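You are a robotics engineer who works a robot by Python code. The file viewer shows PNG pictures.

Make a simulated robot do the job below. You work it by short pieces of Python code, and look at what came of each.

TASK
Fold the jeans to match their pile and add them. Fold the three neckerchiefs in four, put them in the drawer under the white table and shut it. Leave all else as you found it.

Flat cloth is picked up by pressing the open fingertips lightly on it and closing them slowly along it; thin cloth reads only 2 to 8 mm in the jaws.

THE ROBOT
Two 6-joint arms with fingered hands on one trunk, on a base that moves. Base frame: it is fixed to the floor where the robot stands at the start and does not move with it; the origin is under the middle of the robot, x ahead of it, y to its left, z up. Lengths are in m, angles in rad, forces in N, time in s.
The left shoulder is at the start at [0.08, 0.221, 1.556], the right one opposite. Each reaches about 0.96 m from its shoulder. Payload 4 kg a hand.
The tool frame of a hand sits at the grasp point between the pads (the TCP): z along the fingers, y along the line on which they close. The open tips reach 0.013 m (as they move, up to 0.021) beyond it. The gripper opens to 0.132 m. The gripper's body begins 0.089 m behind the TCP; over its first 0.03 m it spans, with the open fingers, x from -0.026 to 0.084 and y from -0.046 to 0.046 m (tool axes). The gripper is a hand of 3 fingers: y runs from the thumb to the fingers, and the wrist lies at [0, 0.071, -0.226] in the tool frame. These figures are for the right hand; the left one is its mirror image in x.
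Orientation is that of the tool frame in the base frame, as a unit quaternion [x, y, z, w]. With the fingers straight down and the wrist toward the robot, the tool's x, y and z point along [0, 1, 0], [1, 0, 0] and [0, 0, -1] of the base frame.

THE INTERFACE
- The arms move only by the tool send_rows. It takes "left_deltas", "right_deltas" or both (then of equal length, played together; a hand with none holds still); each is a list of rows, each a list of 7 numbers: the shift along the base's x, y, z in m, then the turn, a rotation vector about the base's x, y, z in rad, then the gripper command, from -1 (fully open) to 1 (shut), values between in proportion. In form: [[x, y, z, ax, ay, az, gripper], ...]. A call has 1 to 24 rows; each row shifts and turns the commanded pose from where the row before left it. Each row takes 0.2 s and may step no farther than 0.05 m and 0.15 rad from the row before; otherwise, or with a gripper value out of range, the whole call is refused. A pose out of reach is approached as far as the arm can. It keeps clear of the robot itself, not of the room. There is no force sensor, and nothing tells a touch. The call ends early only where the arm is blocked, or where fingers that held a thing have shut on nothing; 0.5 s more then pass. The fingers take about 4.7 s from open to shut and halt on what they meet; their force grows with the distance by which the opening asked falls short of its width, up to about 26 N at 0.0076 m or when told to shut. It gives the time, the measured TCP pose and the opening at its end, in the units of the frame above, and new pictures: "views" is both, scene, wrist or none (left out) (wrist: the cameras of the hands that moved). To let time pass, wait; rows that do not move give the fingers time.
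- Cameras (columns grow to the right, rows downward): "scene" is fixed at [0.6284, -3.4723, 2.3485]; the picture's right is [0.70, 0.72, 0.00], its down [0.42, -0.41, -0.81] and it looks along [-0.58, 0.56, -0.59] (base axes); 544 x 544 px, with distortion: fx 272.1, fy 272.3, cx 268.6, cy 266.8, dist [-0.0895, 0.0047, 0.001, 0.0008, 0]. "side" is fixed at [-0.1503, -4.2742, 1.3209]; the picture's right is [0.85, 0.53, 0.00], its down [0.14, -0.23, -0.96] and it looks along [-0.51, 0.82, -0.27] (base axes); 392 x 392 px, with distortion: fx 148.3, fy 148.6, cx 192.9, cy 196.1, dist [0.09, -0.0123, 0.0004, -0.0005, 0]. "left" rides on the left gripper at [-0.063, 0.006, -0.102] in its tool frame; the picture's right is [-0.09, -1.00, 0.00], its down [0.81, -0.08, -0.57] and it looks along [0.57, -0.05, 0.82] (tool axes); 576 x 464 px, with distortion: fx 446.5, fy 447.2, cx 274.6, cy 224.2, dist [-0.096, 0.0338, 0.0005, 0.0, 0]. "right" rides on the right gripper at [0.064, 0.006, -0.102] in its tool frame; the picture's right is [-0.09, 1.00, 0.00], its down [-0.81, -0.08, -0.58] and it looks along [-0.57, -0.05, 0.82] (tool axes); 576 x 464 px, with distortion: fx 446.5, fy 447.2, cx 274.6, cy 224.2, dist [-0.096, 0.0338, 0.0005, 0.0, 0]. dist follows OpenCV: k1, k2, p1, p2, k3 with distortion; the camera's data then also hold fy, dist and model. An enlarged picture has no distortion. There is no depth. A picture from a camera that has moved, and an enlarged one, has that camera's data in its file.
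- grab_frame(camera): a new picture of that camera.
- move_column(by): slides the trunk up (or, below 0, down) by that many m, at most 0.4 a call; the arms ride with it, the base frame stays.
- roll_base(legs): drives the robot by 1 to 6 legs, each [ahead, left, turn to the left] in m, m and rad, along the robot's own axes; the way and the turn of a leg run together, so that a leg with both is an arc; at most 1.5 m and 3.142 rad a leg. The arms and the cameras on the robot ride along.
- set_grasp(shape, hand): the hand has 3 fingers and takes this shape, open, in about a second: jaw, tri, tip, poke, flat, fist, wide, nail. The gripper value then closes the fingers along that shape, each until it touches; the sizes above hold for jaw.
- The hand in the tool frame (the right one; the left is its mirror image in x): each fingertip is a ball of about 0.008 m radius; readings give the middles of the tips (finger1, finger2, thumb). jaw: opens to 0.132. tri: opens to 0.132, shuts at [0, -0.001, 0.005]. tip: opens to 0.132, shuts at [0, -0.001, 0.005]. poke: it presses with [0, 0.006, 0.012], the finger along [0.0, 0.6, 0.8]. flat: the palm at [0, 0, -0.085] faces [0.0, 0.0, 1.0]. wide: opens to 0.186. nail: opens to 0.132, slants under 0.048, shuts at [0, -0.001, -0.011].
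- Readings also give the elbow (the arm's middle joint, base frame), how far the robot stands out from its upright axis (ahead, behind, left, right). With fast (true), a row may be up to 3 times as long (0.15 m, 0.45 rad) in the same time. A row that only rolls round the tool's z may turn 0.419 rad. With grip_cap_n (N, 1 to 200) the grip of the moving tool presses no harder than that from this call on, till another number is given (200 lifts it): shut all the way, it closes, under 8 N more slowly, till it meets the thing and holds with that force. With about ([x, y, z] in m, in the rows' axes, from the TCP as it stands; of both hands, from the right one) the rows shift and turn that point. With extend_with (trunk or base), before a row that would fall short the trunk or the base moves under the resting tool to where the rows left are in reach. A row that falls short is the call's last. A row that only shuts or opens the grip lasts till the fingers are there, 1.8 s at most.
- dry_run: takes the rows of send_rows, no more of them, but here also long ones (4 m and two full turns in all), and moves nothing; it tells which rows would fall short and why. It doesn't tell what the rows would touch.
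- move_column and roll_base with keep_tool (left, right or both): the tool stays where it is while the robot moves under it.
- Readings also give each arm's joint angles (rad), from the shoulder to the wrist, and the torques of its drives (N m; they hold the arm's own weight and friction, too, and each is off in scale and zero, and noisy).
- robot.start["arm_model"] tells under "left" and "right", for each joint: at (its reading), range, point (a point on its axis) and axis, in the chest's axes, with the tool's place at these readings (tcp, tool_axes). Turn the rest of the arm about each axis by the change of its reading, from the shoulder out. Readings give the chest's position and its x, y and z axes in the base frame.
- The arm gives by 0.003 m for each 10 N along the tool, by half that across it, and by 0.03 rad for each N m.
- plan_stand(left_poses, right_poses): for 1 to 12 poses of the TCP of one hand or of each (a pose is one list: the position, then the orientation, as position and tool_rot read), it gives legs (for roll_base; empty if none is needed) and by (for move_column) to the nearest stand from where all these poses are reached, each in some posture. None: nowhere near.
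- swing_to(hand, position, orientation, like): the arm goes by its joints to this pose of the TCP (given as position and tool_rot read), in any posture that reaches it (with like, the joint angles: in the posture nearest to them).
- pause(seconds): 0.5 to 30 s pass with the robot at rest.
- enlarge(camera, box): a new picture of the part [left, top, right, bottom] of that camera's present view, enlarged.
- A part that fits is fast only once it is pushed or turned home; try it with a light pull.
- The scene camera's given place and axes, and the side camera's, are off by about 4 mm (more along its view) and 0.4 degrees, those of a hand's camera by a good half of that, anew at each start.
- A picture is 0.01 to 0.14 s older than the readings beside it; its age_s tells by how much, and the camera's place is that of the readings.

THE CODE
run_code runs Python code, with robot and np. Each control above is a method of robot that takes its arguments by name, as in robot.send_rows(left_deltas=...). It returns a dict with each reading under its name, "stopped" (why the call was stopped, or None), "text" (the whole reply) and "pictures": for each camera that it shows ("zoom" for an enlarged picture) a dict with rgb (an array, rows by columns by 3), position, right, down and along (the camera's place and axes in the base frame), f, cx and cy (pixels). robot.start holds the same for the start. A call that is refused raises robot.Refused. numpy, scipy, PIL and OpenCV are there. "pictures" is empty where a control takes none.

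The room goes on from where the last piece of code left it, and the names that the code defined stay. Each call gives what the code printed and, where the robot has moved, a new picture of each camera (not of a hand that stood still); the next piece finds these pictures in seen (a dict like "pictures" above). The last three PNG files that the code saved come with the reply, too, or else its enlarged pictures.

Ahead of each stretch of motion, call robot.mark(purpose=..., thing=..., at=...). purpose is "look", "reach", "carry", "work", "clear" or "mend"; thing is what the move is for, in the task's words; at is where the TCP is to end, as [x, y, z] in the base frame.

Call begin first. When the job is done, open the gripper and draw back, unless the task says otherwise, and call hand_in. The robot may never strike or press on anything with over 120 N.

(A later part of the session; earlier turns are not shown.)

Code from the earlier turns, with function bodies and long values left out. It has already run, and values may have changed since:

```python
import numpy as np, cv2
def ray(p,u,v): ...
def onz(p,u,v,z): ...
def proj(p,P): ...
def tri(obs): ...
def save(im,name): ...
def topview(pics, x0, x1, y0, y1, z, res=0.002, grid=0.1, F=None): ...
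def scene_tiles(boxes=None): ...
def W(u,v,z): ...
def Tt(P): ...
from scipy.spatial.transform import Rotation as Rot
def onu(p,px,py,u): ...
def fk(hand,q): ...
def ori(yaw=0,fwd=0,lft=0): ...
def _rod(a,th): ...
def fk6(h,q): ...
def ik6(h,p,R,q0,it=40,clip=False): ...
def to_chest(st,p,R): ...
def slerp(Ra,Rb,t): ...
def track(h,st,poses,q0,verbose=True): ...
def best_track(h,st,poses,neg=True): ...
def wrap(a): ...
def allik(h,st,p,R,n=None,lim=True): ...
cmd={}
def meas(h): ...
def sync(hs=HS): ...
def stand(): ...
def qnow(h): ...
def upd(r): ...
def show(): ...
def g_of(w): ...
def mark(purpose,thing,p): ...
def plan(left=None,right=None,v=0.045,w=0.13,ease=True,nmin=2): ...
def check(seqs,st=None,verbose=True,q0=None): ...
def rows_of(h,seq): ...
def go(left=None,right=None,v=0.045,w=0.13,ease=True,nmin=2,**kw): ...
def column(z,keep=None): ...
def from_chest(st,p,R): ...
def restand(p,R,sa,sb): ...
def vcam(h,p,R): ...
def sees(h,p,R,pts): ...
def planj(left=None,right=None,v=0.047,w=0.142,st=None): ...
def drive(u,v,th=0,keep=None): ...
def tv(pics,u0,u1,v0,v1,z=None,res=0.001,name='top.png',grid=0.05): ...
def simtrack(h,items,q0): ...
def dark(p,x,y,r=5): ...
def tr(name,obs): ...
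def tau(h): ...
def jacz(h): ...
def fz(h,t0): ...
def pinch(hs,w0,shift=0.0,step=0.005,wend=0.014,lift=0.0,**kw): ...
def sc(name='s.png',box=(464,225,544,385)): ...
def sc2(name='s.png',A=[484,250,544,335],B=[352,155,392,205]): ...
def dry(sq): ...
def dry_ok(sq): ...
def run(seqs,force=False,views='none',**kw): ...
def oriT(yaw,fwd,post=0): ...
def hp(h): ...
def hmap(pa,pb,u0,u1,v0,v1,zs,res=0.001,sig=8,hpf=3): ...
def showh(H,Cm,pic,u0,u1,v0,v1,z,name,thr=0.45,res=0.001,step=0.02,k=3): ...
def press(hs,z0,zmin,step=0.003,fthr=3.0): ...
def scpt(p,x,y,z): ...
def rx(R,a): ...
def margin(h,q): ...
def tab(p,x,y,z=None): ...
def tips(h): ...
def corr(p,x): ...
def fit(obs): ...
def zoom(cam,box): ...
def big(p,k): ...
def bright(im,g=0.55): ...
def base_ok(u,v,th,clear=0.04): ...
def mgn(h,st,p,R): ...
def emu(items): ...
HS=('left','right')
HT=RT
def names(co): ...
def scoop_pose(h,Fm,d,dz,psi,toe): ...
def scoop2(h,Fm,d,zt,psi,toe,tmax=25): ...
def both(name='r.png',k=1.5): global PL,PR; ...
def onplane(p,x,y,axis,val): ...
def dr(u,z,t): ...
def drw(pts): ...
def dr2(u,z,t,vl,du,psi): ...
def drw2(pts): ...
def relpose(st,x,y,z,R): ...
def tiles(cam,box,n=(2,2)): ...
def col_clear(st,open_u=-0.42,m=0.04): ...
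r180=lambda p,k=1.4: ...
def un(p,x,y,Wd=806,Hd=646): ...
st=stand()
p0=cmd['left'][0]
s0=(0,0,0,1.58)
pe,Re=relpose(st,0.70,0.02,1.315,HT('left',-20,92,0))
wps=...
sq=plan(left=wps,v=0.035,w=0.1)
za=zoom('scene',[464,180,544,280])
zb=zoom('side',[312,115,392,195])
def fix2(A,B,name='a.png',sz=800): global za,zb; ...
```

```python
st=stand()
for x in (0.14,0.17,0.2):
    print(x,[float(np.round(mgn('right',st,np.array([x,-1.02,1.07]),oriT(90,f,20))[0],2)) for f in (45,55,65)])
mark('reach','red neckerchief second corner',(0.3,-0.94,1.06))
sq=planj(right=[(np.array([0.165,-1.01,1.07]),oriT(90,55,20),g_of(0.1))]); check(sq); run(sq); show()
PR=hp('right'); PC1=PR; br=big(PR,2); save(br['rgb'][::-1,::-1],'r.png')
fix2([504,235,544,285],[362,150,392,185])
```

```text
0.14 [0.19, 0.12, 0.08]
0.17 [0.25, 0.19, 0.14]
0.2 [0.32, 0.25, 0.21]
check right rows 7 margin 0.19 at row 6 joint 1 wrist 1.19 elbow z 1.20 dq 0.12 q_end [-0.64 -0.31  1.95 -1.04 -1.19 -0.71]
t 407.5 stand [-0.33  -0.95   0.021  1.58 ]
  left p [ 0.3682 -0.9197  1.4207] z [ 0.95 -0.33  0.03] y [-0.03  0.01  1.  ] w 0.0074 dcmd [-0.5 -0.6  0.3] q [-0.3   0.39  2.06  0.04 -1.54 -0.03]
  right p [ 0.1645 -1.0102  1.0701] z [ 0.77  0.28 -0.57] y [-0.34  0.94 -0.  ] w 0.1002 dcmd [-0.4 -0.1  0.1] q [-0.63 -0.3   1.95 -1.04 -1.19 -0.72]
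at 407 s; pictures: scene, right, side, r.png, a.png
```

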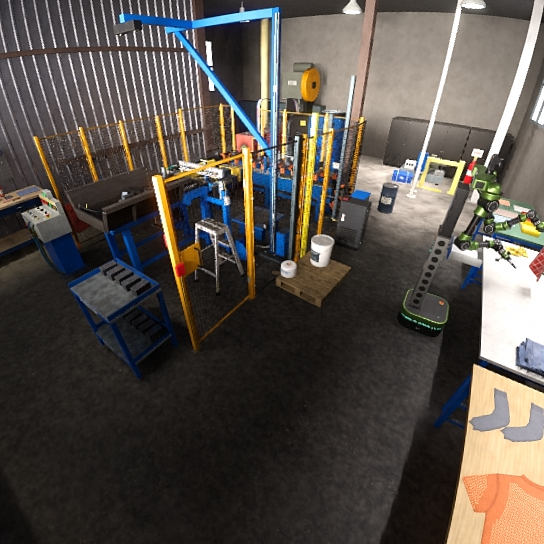

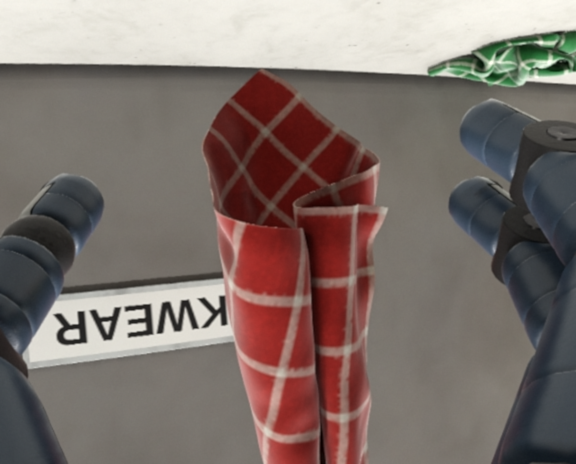

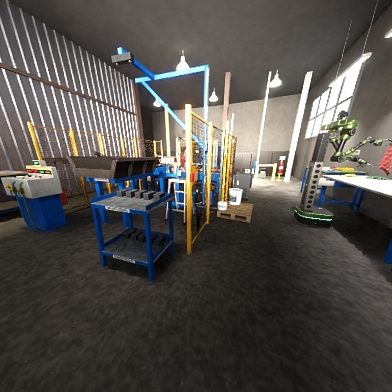

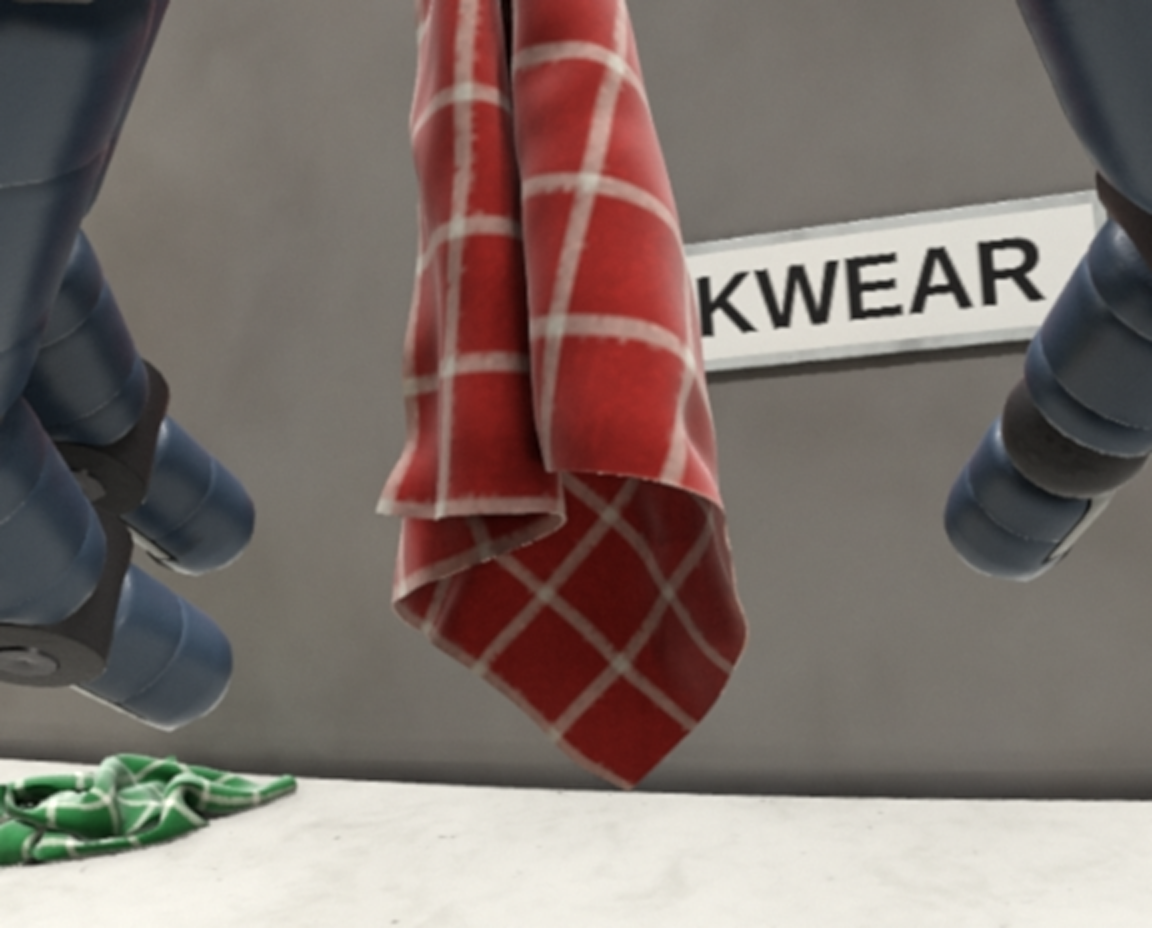

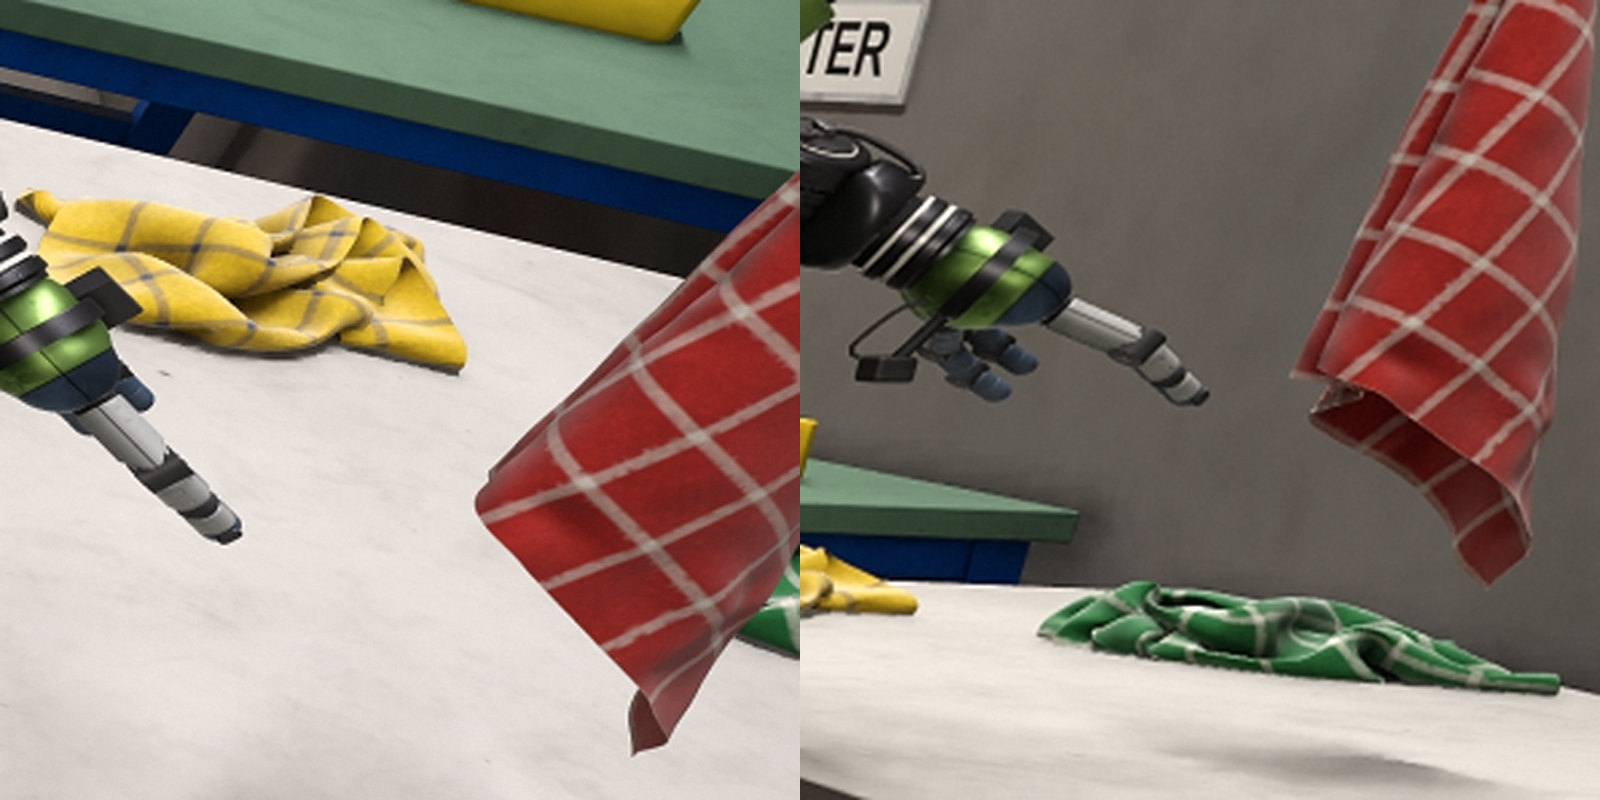

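```python
zc1=big(zoom('right',[245,165,365,261]),2); save(bright(zc1['rgb'][::-1,::-1],0.7),'r.png')
zs2=big(zoom('side',[376,160,388,172]),2.5); save(bright(zs2['rgb'],0.7),'b.png')
Wd,Hd=br['rgb'].shape[1],br['rgb'].shape[0]
def R_(p,x,y): return (p,p['rgb'].shape[1]-1-x,p['rgb'].shape[0]-1-y)
tr('bottom',[R_(br,633,788),(zb,1490-800,588),(za,634,755)])
tr('left corner',[R_(br,377,512),(zb,1290-800,378)])
tr('lobe stripe1',[R_(br,549,470),(zb,1322-800,373)])
tr('lobe stripe2',[R_(br,673,481),(zb,1355-800,385),(za,485,522)])
tr('lobe stripe3',[R_(br,718,503),(zb,1405-800,413),(za,548,588)])
```

```text
bottom [ 0.4478 -0.928   0.9313] [0.0011, 0.0017, 0.0023]
left corner [ 0.343  -0.8679  1.068 ] [0.0021, 0.0021]
lobe stripe1 [ 0.3161 -0.9475  1.078 ] [0.0023, 0.0023]
lobe stripe2 [ 0.3089 -0.9885  1.0736] [0.0004, 0.0044, 0.0042]
lobe stripe3 [ 0.3399 -0.9981  1.0577] [0.008, 0.0042, 0.0051]
at 407 s; pictures: r.png, b.png
```

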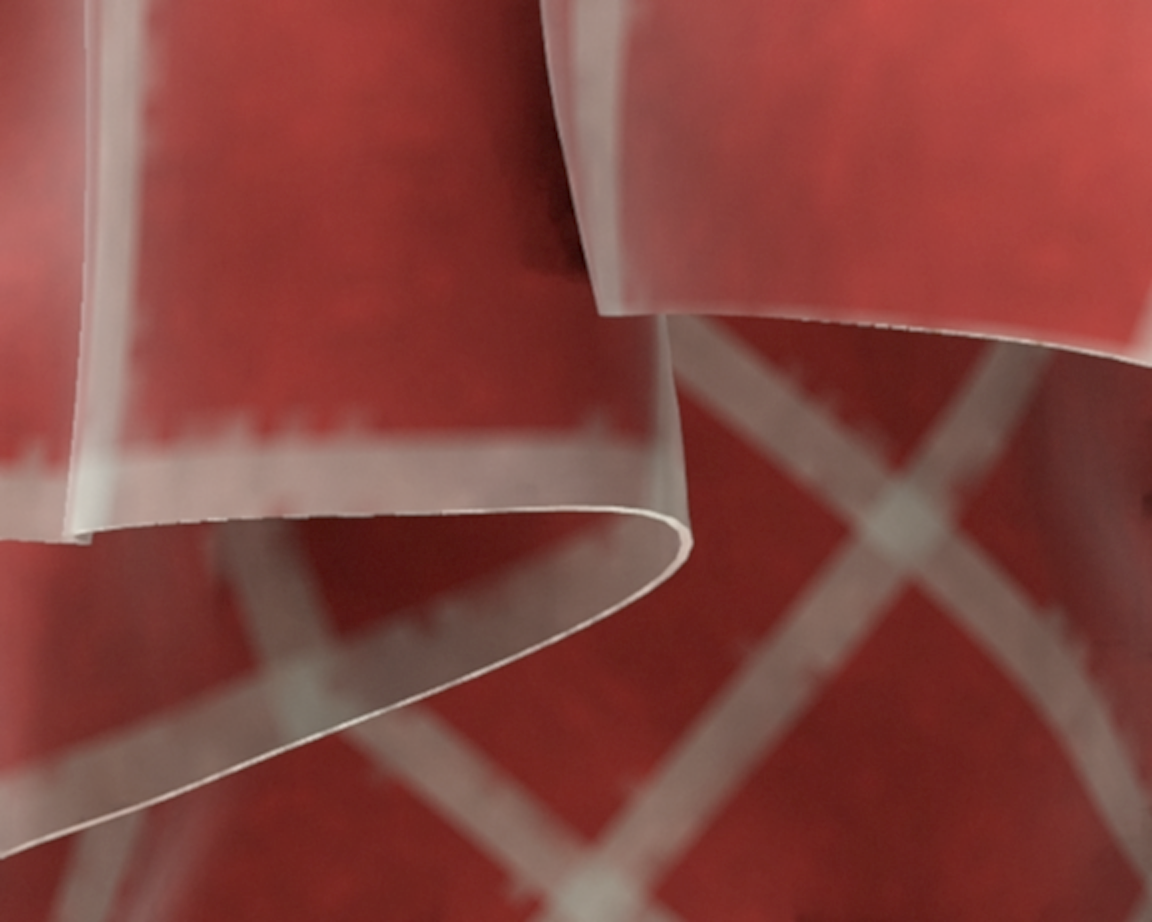

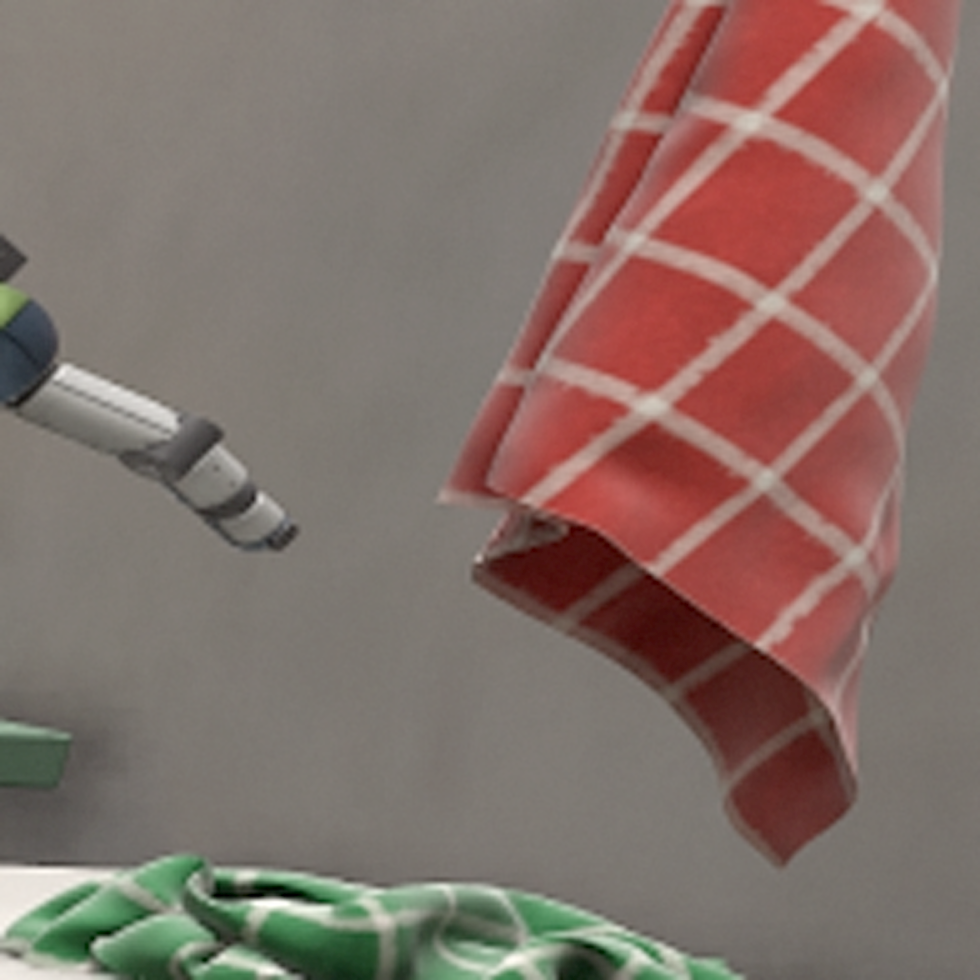

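```python
def roll(R,deg): return R@Rot.from_euler('z',-deg,degrees=True).as_matrix()
pL,RL=cmd['left']
mark('work','red neckerchief',pL)
sq=plan(left=[(pL,roll(RL,a_),1.0) for a_ in (45,90,135)],v=0.03,w=0.12); check(sq); run(sq); show()
PR=hp('right'); PC2=PR; br=big(PR,2); save(br['rgb'][::-1,::-1],'r.png')
fix2([504,235,544,285],[362,150,392,185])
```

```text
check left rows 21 margin 0.46 at row 0 joint 4 wrist 0.61 elbow z 1.22 dq 0.09 q_end [-0.19  0.22  1.88  1.69 -0.61  0.87]
t 412.8 stand [-0.33  -0.95   0.021  1.58 ]
  left p [ 0.3673 -0.9199  1.4205] z [ 0.95 -0.32  0.03] y [ 0.25  0.66 -0.7 ] w 0.0074 dcmd [-1.4 -0.8  0.1] q [-0.19  0.22  1.89  1.69 -0.61  0.88]
  right p [ 0.1645 -1.0102  1.0702] z [ 0.77  0.28 -0.57] y [-0.34  0.94 -0.  ] w 0.1002 dcmd [-0.4 -0.1  0.2] q [-0.63 -0.3   1.95 -1.04 -1.19 -0.72]
at 415 s; pictures: scene, left, side, r.png, a.png
```

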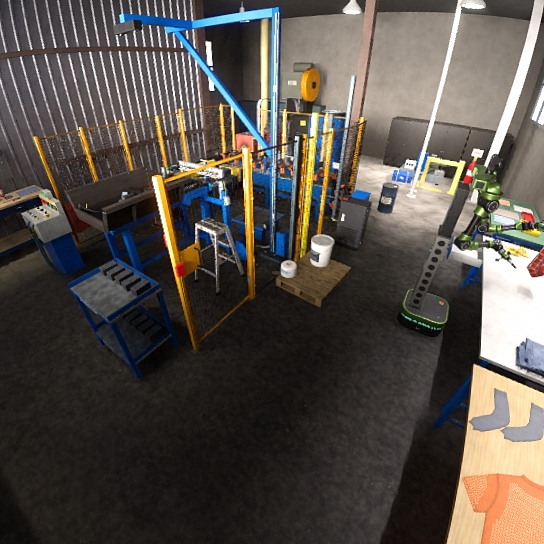

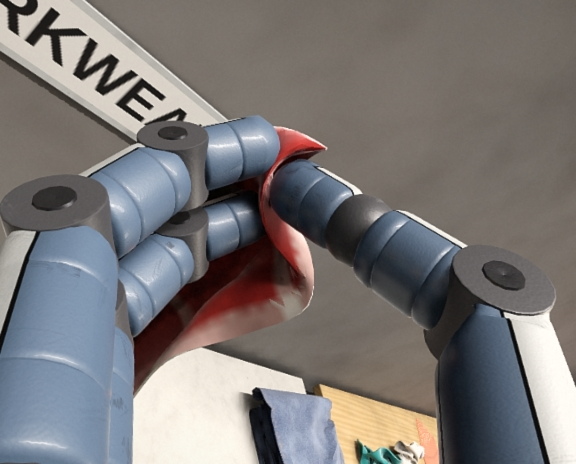

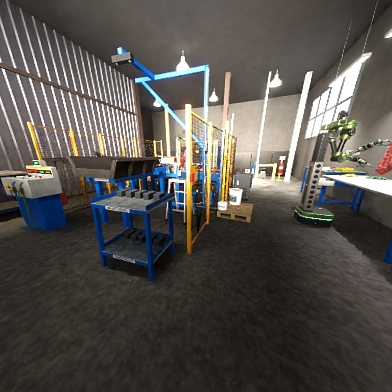

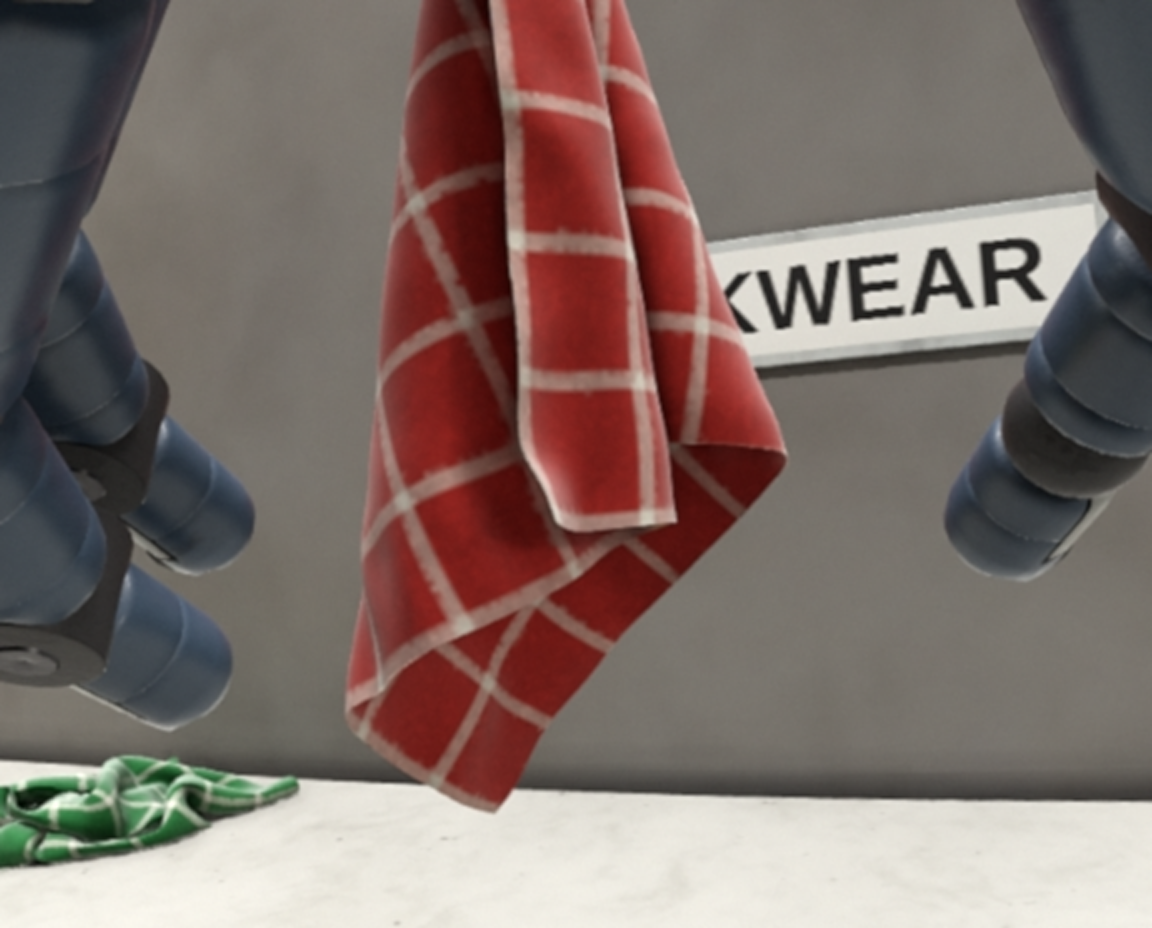

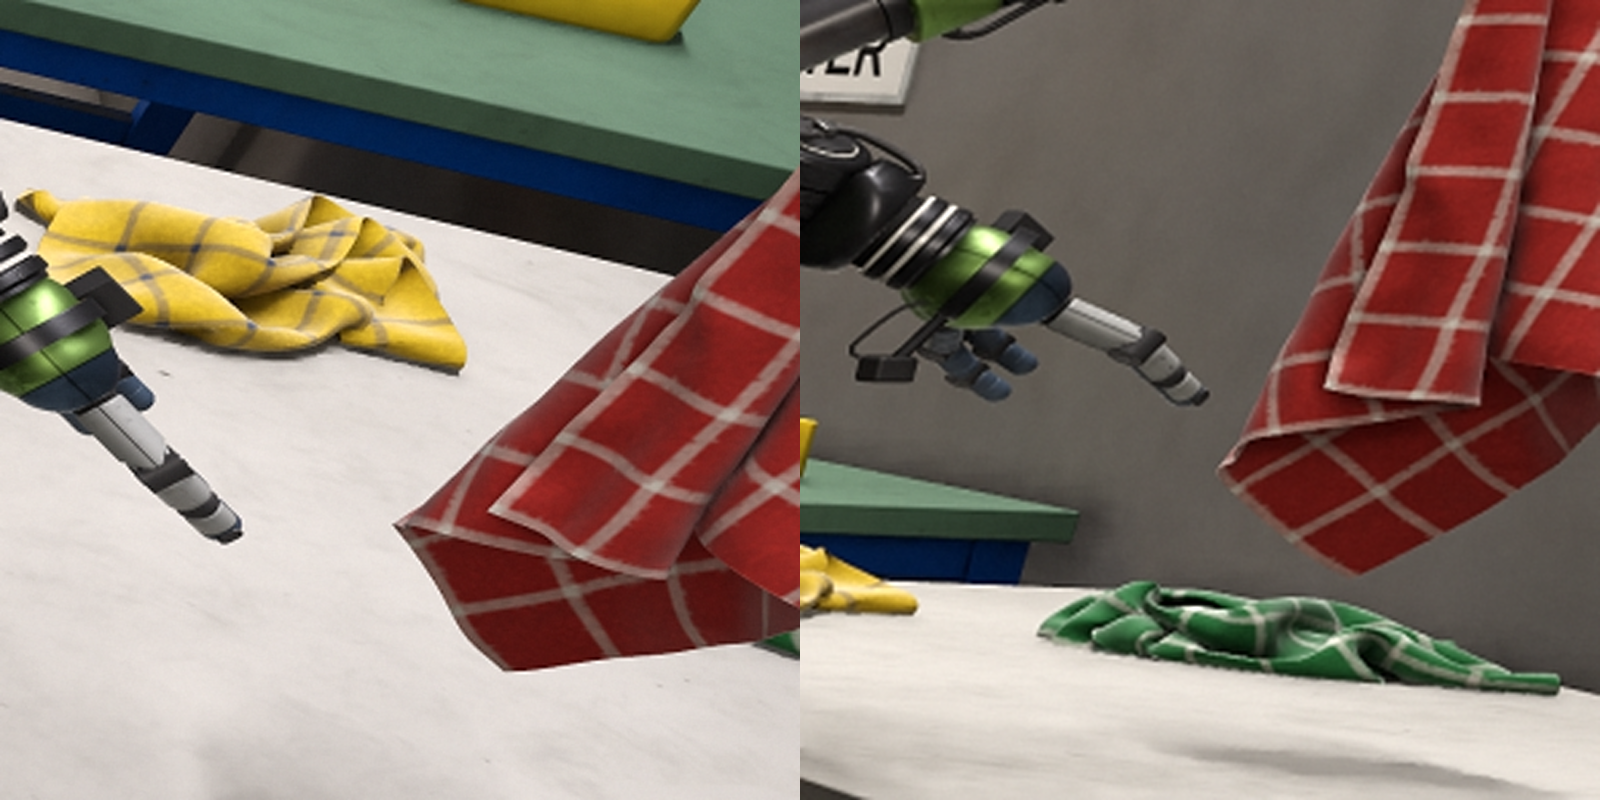

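```python
Cc=tr('corner',[R_(br,565,528),(za,491,513),(zb,1325-800,388)])
C1=tr('bottom stripe1',[R_(br,648,522),(za,578,555),(zb,1428-800,402)])
C2=tr('side stripe1',[R_(br,522,380),(za,553,438),(zb,1353-800,316)])
C3=tr('cross',[R_(br,640,382),(za,653,482),(zb,1452-800,322)])
tr('body edge',[R_(br,462,628),(za,445,530),(zb,1272-800,432)])
tr('body edge2',[R_(br,575,570),(za,545,545),(zb,1335-800,425)])
n=np.cross(C1-Cc,C2-Cc); n/=np.linalg.norm(n); print('normal',n.round(2),'edge',(C1-Cc).round(3),(C2-Cc).round(3))
```

```text
corner [ 0.3182 -0.9501  1.064 ] [0.0025, 0.0011, 0.0019]
bottom stripe1 [ 0.3589 -0.968   1.0601] [0.0008, 0.0045, 0.0048]
side stripe1 [ 0.3255 -0.9375  1.1121] [0.0015, 0.0026, 0.0035]
cross [ 0.3625 -0.967   1.1122] [0.0024, 0.0025, 0.0019]
body edge [ 0.3183 -0.9119  1.0307] [0.0005, 0.0006, 0.001]
body edge2 [ 0.3442 -0.9397  1.0447] [0.0038, 0.0072, 0.0089]
normal [-0.36 -0.89  0.29] edge [ 0.041 -0.018 -0.004] [0.007 0.013 0.048]
at 415 s; pictures: none, as the robot has not moved
```

```python
Rg=oriT(90,62,-10); Cg=np.array([0.331,-0.952,1.080])
print(mgn('right',stand(),Cg,Rg))
mark('reach','red neckerchief second corner',Cg)
pre=Cg-np.array([0.05,-0.012,-0.005])
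sq=plan(right=[(pre,Rg,g_of(0.024))],v=0.012,w=0.06,nmin=12); check(sq); run(sq); show()
PR=hp('right'); br2=big(PR,2); im=br2['rgb'].copy()
for P_,c_ in ((Cc,(0,255,0)),(C1,(0,255,255)),(C2,(0,255,255)),(Cg,(255,255,0))):
    x,y=proj(br2,W(*P_)); cv2.circle(im,(int(x),int(y)),4,c_,-1)
save(im[::-1,::-1],'r.png'); fix2([504,235,544,285],[362,150,392,185])
```

```text
(np.float64(0.4074416598321753), array([-0.66769774,  0.3571238 ,  1.1577632 , -1.19929649, -1.59968834,
       -0.26006623]))
check right rows 13 margin 0.21 at row 0 joint 1 wrist 1.22 elbow z 1.20 dq 0.07 q_end [-0.75  0.26  1.31 -1.2  -1.7  -0.28]
t 419.4 stand [-0.33  -0.95   0.021  1.58 ]
  left p [ 0.3679 -0.9199  1.4207] z [ 0.95 -0.32  0.03] y [ 0.25  0.66 -0.71] w 0.0074 dcmd [-0.9 -0.8  0.3] q [-0.19  0.22  1.89  1.68 -0.61  0.88]
  right p [ 0.2814 -0.9397  1.0844] z [ 0.87 -0.15 -0.47] y [0.17 0.98 0.  ] w 0.0242 dcmd [ 0.4  0.3 -0.6] q [-0.75  0.27  1.3  -1.2  -1.69 -0.28]
at 420 s; pictures: scene, right, side, r.png, a.png
```

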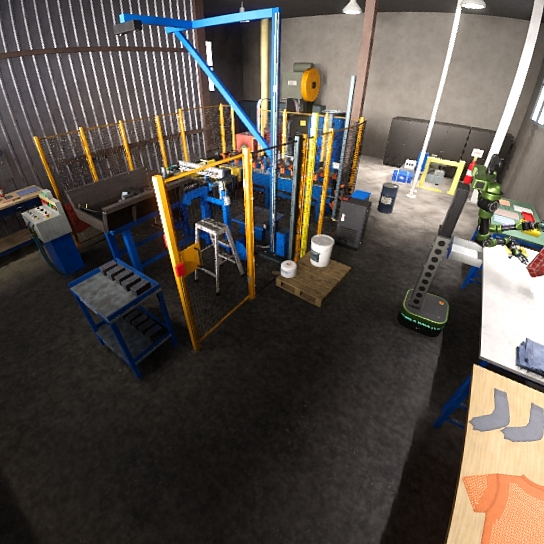

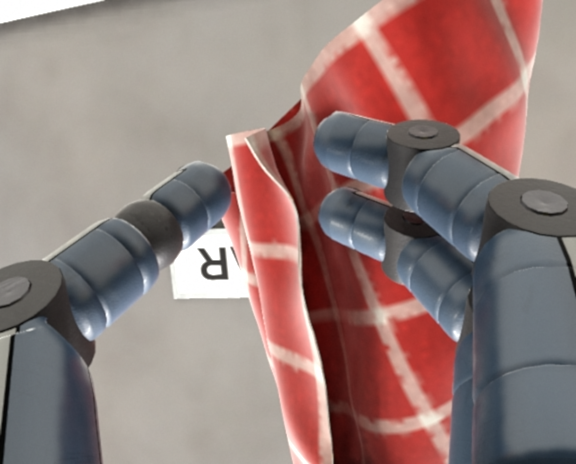

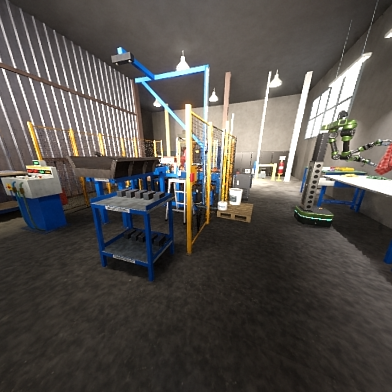

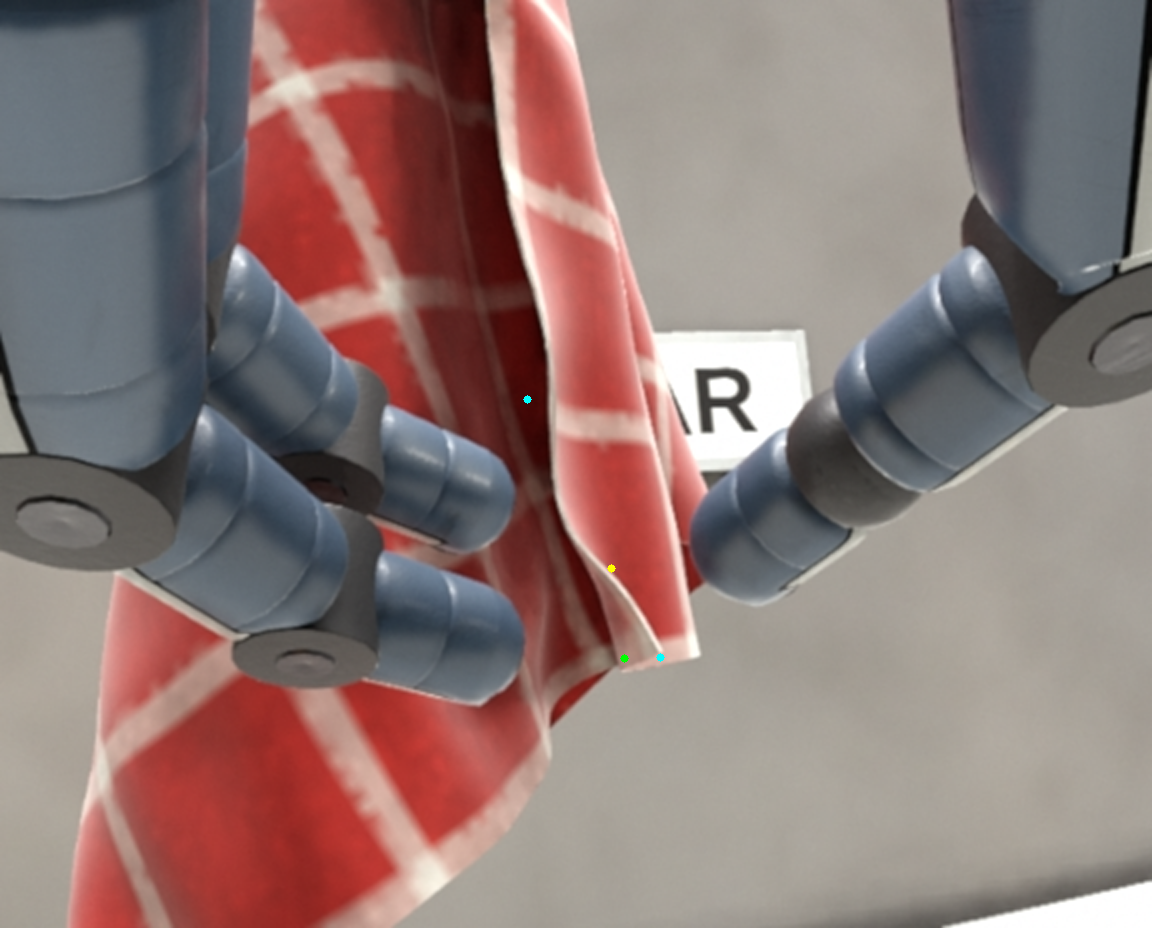

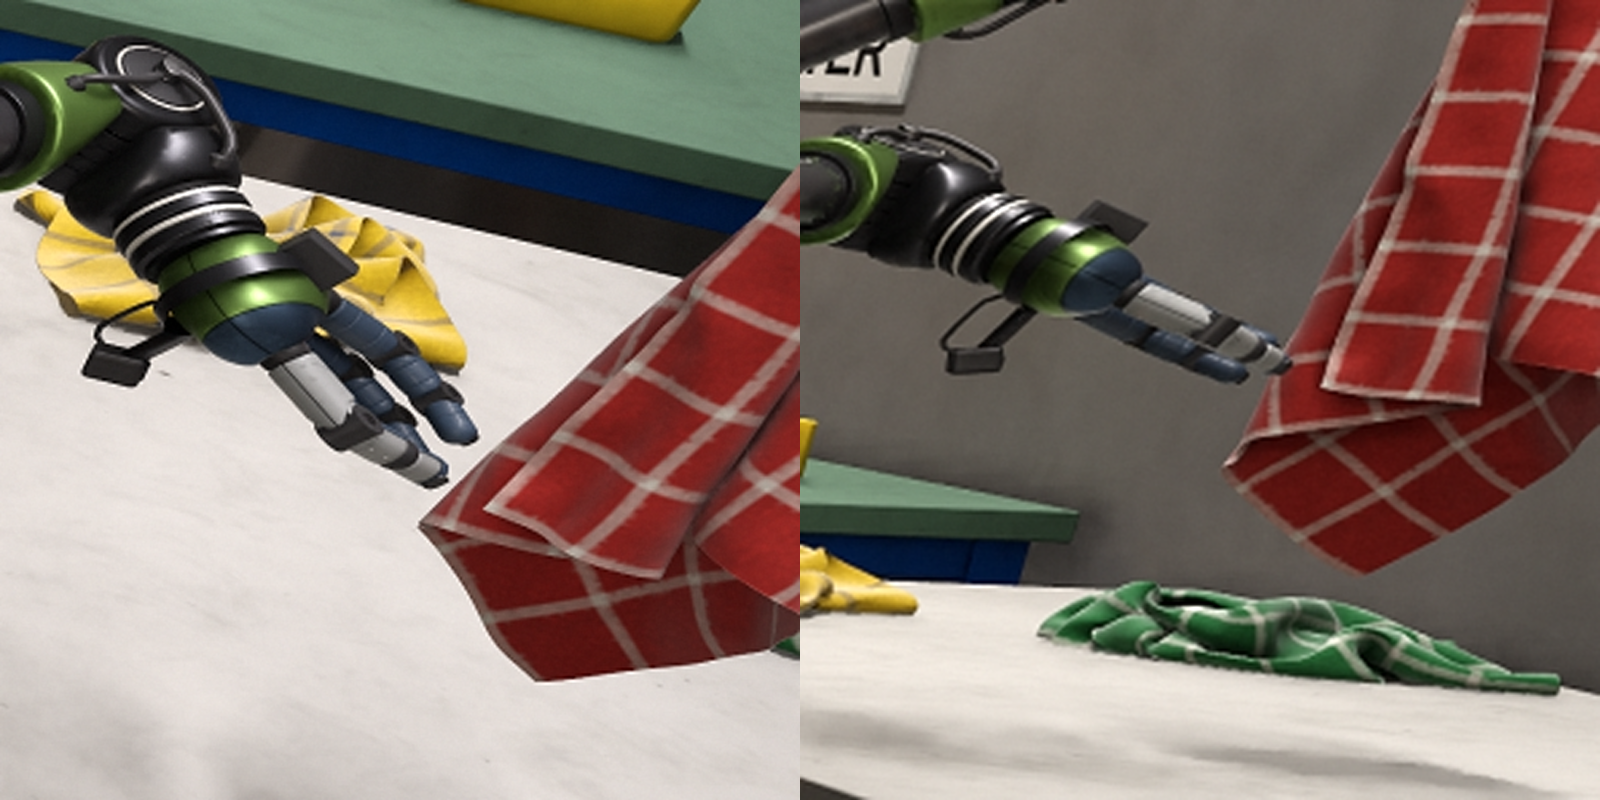

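```python
Cc=tr('corner',[R_(br2,662,652),(za,485,510),(zb,1322-800,386)])
Cg=Cc+np.array([0.016,-0.001,0.016])
sq=plan(right=[(Cg,Rg,g_of(0.024))],v=0.014,nmin=4); run(sq)
im0=hp('right')['rgb']
run({'right':[(Cg,Rg,1.0)]},grip_cap_n=12); show(); print([t.round(4) for t in tips('right')])
PR=hp('right'); save(np.hstack([cv2.resize(i[::-1,::-1],None,fx=1.5,fy=1.5) for i in (im0,PR['rgb'])]),'r.png'); fix2([504,235,544,285],[362,150,392,185])
```

```text
corner [ 0.3134 -0.9553  1.0666] [0.0021, 0.0015, 0.0011]
t 424.0 stand [-0.33  -0.95   0.021  1.58 ]
  left p [ 0.3677 -0.92    1.4207] z [ 0.95 -0.32  0.03] y [ 0.25  0.66 -0.71] w 0.0074 dcmd [-1.  -0.9  0.3] q [-0.19  0.22  1.89  1.68 -0.61  0.88]
  right p [ 0.3293 -0.9564  1.082 ] z [ 0.87 -0.15 -0.47] y [0.17 0.98 0.  ] w 0.0 dcmd [-0.1 -0.2 -0.6] q [-0.66  0.35  1.18 -1.2  -1.6  -0.27]
[array([ 0.33  , -0.953 ,  1.0685]), array([ 0.341 , -0.9536,  1.0901]), array([ 0.3322, -0.9632,  1.0793])]
at 424 s; pictures: scene, right, side, r.png, a.png
```

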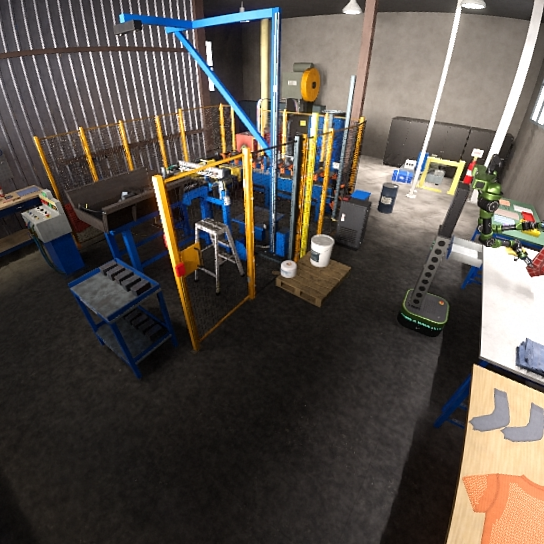

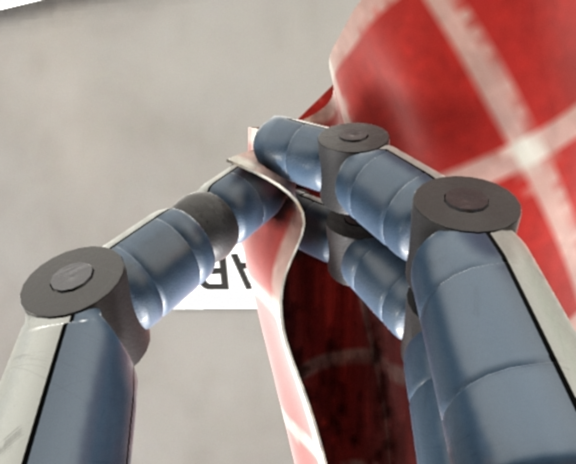

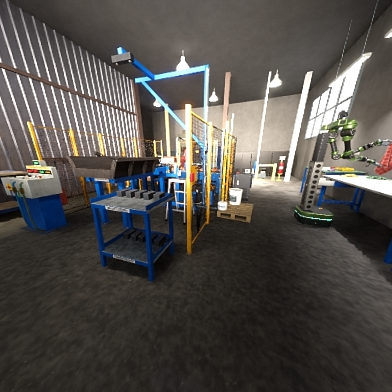

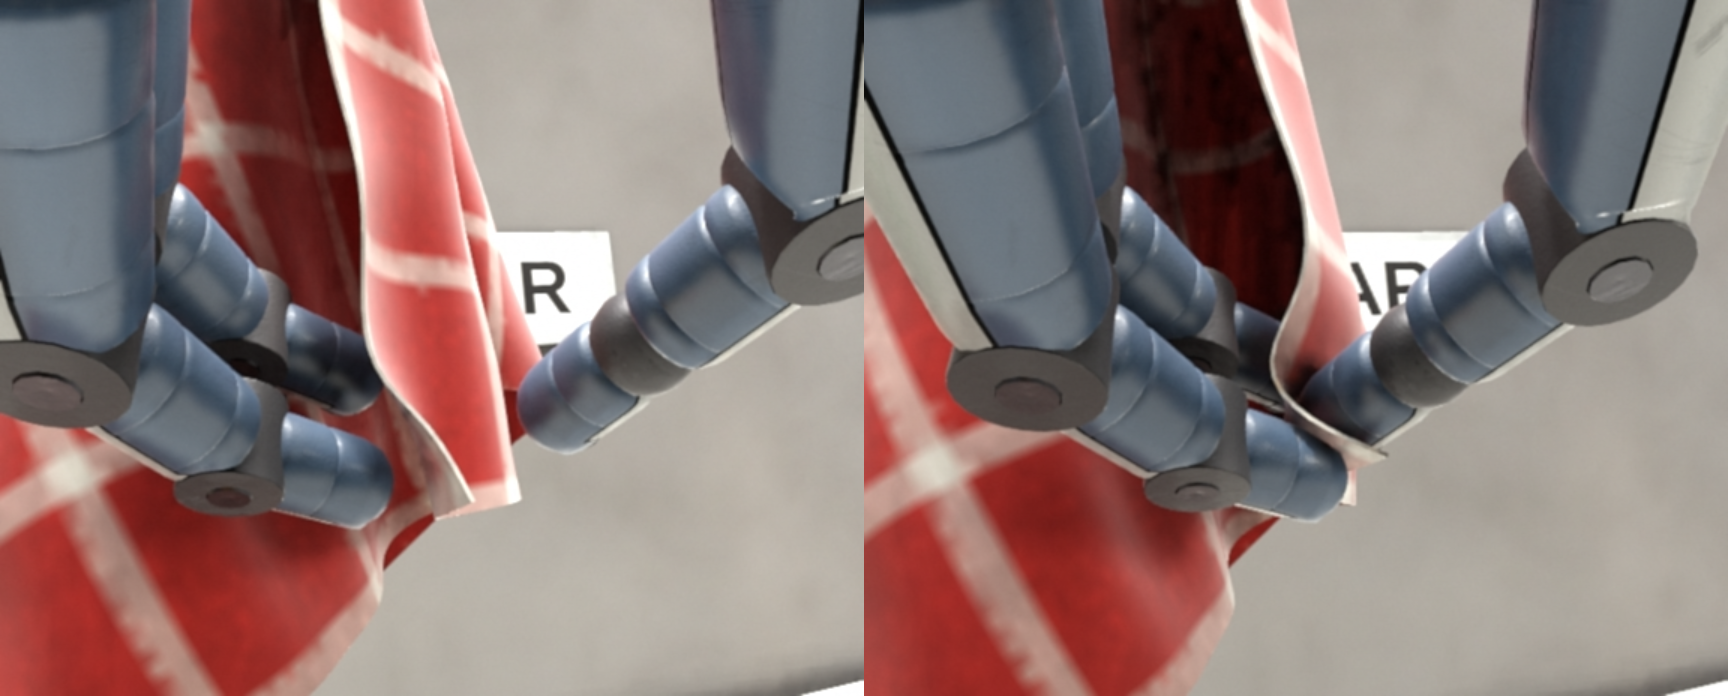

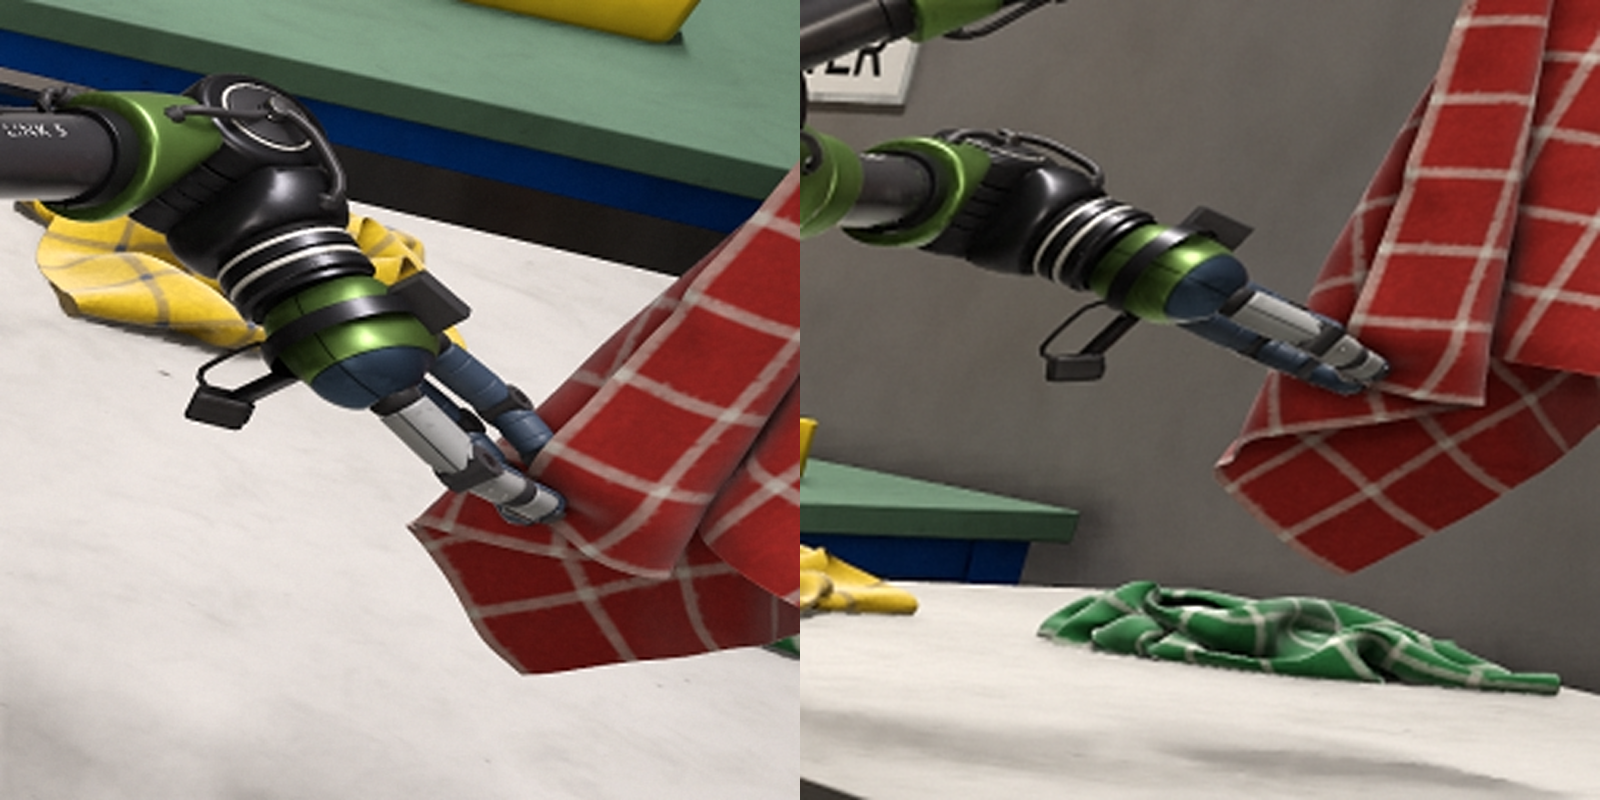

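```python
VC=-0.95; D=0.333
def NP(u,z,tilt,D=D,vc=VC,psL=-22,rL=160,psR=14,rR=145,du=0):
    return {'left':(np.array([u+du/2,vc+D/2,z]),roll(HT('left',psL,tilt,0),rL),1.0),'right':(np.array([u-du/2,vc-D/2,z]),roll(HT('right',psR,tilt,0),rR),1.0)}
def WP(lst): return {h:[d[h] for d in lst] for h in HS}
st=stand()
for u,z in ((0.12,1.18),(0.16,1.18),(0.2,1.18),(0.33,0.98),(0.24,0.9),(0.14,0.83)):
    for t in (20,35,50,65):
        d=NP(u,z,t); print(u,z,t,[ (float(np.round(mgn(h,st,*d[h][:2])[0],2)), None if mgn(h,st,*d[h][:2])[1] is None else mgn(h,st,*d[h][:2])[1].round(1).tolist()) for h in HS])
```

```text
0.12 1.18 20 [(0.16, [0.1, -0.2, 2.4, 0.6, -1.3, 2.4]), (0.11, [-0.2, -0.3, 2.5, -0.4, -1.3, -2.5])]
0.12 1.18 35 [(0.1, [0.1, -0.4, 2.4, 0.9, -1.0, 2.1]), (0.02, [-0.2, -0.5, 2.5, -0.5, -0.8, -2.3])]
0.12 1.18 50 [(-0.02, [0.2, -0.5, 2.3, 1.3, -0.9, 1.6]), (-0.12, [-0.2, -0.6, 2.4, -1.0, -0.5, -1.7])]
0.12 1.18 65 [(-0.06, [0.3, -0.6, 2.2, 1.8, -0.9, 1.1]), (-0.18, [-0.3, -0.7, 2.2, -2.0, -0.4, -0.7])]
0.16 1.18 20 [(0.26, [0.0, -0.1, 2.3, 0.6, -1.3, 2.4]), (0.2, [-0.2, -0.2, 2.4, -0.4, -1.3, -2.5])]
0.16 1.18 35 [(0.21, [0.1, -0.3, 2.3, 0.9, -1.0, 2.1]), (0.14, [-0.2, -0.4, 2.4, -0.5, -0.9, -2.3])]
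0.16 1.18 50 [(0.1, [0.2, -0.4, 2.2, 1.3, -0.9, 1.7]), (0.0, [-0.2, -0.5, 2.3, -0.8, -0.5, -1.9])]
0.16 1.18 65 [(0.05, [0.2, -0.5, 2.1, 1.8, -0.9, 1.2]), (-0.06, [-0.2, -0.6, 2.2, -1.9, -0.4, -0.8])]
0.2 1.18 20 [(0.37, [0.0, -0.0, 2.2, 0.6, -1.3, 2.4]), (0.31, [-0.2, -0.1, 2.3, -0.4, -1.3, -2.6])]
0.2 1.18 35 [(0.33, [0.1, -0.2, 2.2, 0.8, -1.0, 2.2]), (0.26, [-0.2, -0.2, 2.3, -0.4, -0.9, -2.4])]
0.2 1.18 50 [(0.21, [0.2, -0.3, 2.2, 1.2, -0.8, 1.7]), (0.12, [-0.2, -0.4, 2.2, -0.7, -0.5, -2.0])]
0.2 1.18 65 [(0.15, [0.2, -0.3, 2.0, 1.8, -0.8, 1.2]), (0.05, [-0.2, -0.5, 2.1, -1.8, -0.3, -0.9])]
0.33 0.98 20 [(0.73, [0.0, 0.2, 1.3, 0.8, -0.8, 1.9]), (0.67, [-0.1, 0.2, 1.4, -0.5, -0.6, -2.3])]
0.33 0.98 35 [(0.64, [0.1, 0.1, 1.3, 1.3, -0.7, 1.5]), (0.56, [-0.1, 0.1, 1.4, -0.9, -0.3, -1.9])]
0.33 0.98 50 [(0.61, [0.1, 0.1, 1.2, 1.9, -0.8, 0.9]), (0.51, [-0.1, 0.0, 1.3, -2.2, -0.3, -0.5])]
0.33 0.98 65 [(0.53, [0.1, 0.2, 0.9, 2.3, -1.0, 0.4]), (0.13, [-0.1, 0.0, 1.1, -2.7, -0.7, 0.2])]
0.24 0.9 20 [(0.53, [0.0, 0.0, 1.3, 1.0, -0.7, 1.7]), (0.47, [-0.2, -0.0, 1.4, -0.7, -0.5, -2.0])]
0.24 0.9 35 [(0.47, [0.1, -0.0, 1.2, 1.6, -0.7, 1.1]), (0.39, [-0.1, -0.1, 1.3, -1.6, -0.3, -1.1])]
0.24 0.9 50 [(0.49, [0.1, -0.0, 1.0, 2.0, -0.9, 0.6]), (0.34, [-0.1, -0.1, 1.2, -2.5, -0.5, -0.1])]
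0.24 0.9 65 [(0.24, [0.2, 0.1, 0.6, 2.3, -1.3, 0.2]), (0.07, [-0.1, -0.0, 0.8, -2.8, -0.9, 0.3])]
0.14 0.83 20 [(0.35, [0.0, -0.1, 1.3, 1.3, -0.6, 1.4]), (0.3, [-0.2, -0.2, 1.3, -1.2, -0.4, -1.5])]
0.14 0.83 35 [(0.33, [0.1, -0.2, 1.1, 1.8, -0.8, 0.8]), (0.26, [-0.2, -0.2, 1.2, -2.1, -0.4, -0.5])]
0.14 0.83 50 [(0.42, [0.2, -0.1, 0.8, 2.1, -1.1, 0.3]), (0.26, [-0.2, -0.2, 0.9, -2.6, -0.8, 0.1])]
0.14 0.83 65 [(-9.0, None), (-9.0, None)]
at 424 s; pictures: none, as the robot has not moved
```

```python
mark('work','red neckerchief',(0.17,-0.95,1.19))
end=NP(0.17,1.19,25)
mid={'left':(np.array([0.30,-0.825,1.335]),roll(HT('left',-20,58,0),148),1.0),'right':(np.array([0.26,-1.05,1.15]),roll(HT('right',2,44,0),118),1.0)}
sq=plan(**WP([mid,end]),v=0.03,w=0.11); check(sq); print(np.round([np.linalg.norm(a_[0]-b_[0]) for a_,b_ in zip(sq['left'],sq['right'])],3)); run(sq); show()
both(); fix2([484,225,544,305],[342,135,392,195])
```

```text
check left rows 15 margin 0.25 at row 14 joint 2 wrist 0.61 elbow z 1.20 dq 0.21 q_end [ 0.07 -0.14  2.31  0.67 -1.26  2.37]
check right rows 15 margin 0.19 at row 14 joint 2 wrist 1.14 elbow z 1.20 dq 0.17 q_end [-0.19 -0.19  2.37 -0.38 -1.17 -2.51]
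[0.334 0.321 0.31  0.302 0.297 0.295 0.294 0.295 0.297 0.3   0.306 0.312
 0.32  0.329 0.333]
t 428.5 stand [-0.33  -0.95   0.021  1.58 ]
  left p [ 0.1686 -0.7849  1.1906] z [ 0.39 -0.16 -0.91] y [-0.66  0.64 -0.4 ] w 0.0074 dcmd [-1.4 -1.4  0.6] q [ 0.06 -0.13  2.31  0.66 -1.25  2.38]
  right p [ 0.1695 -1.1166  1.1892] z [ 0.41  0.11 -0.91] y [-0.86  0.38 -0.35] w 0.0 dcmd [-0.5 -0.1 -0.8] q [-0.19 -0.18  2.37 -0.38 -1.16 -2.51]
at 431 s; pictures: scene, right, left, side, r.png, a.png
```

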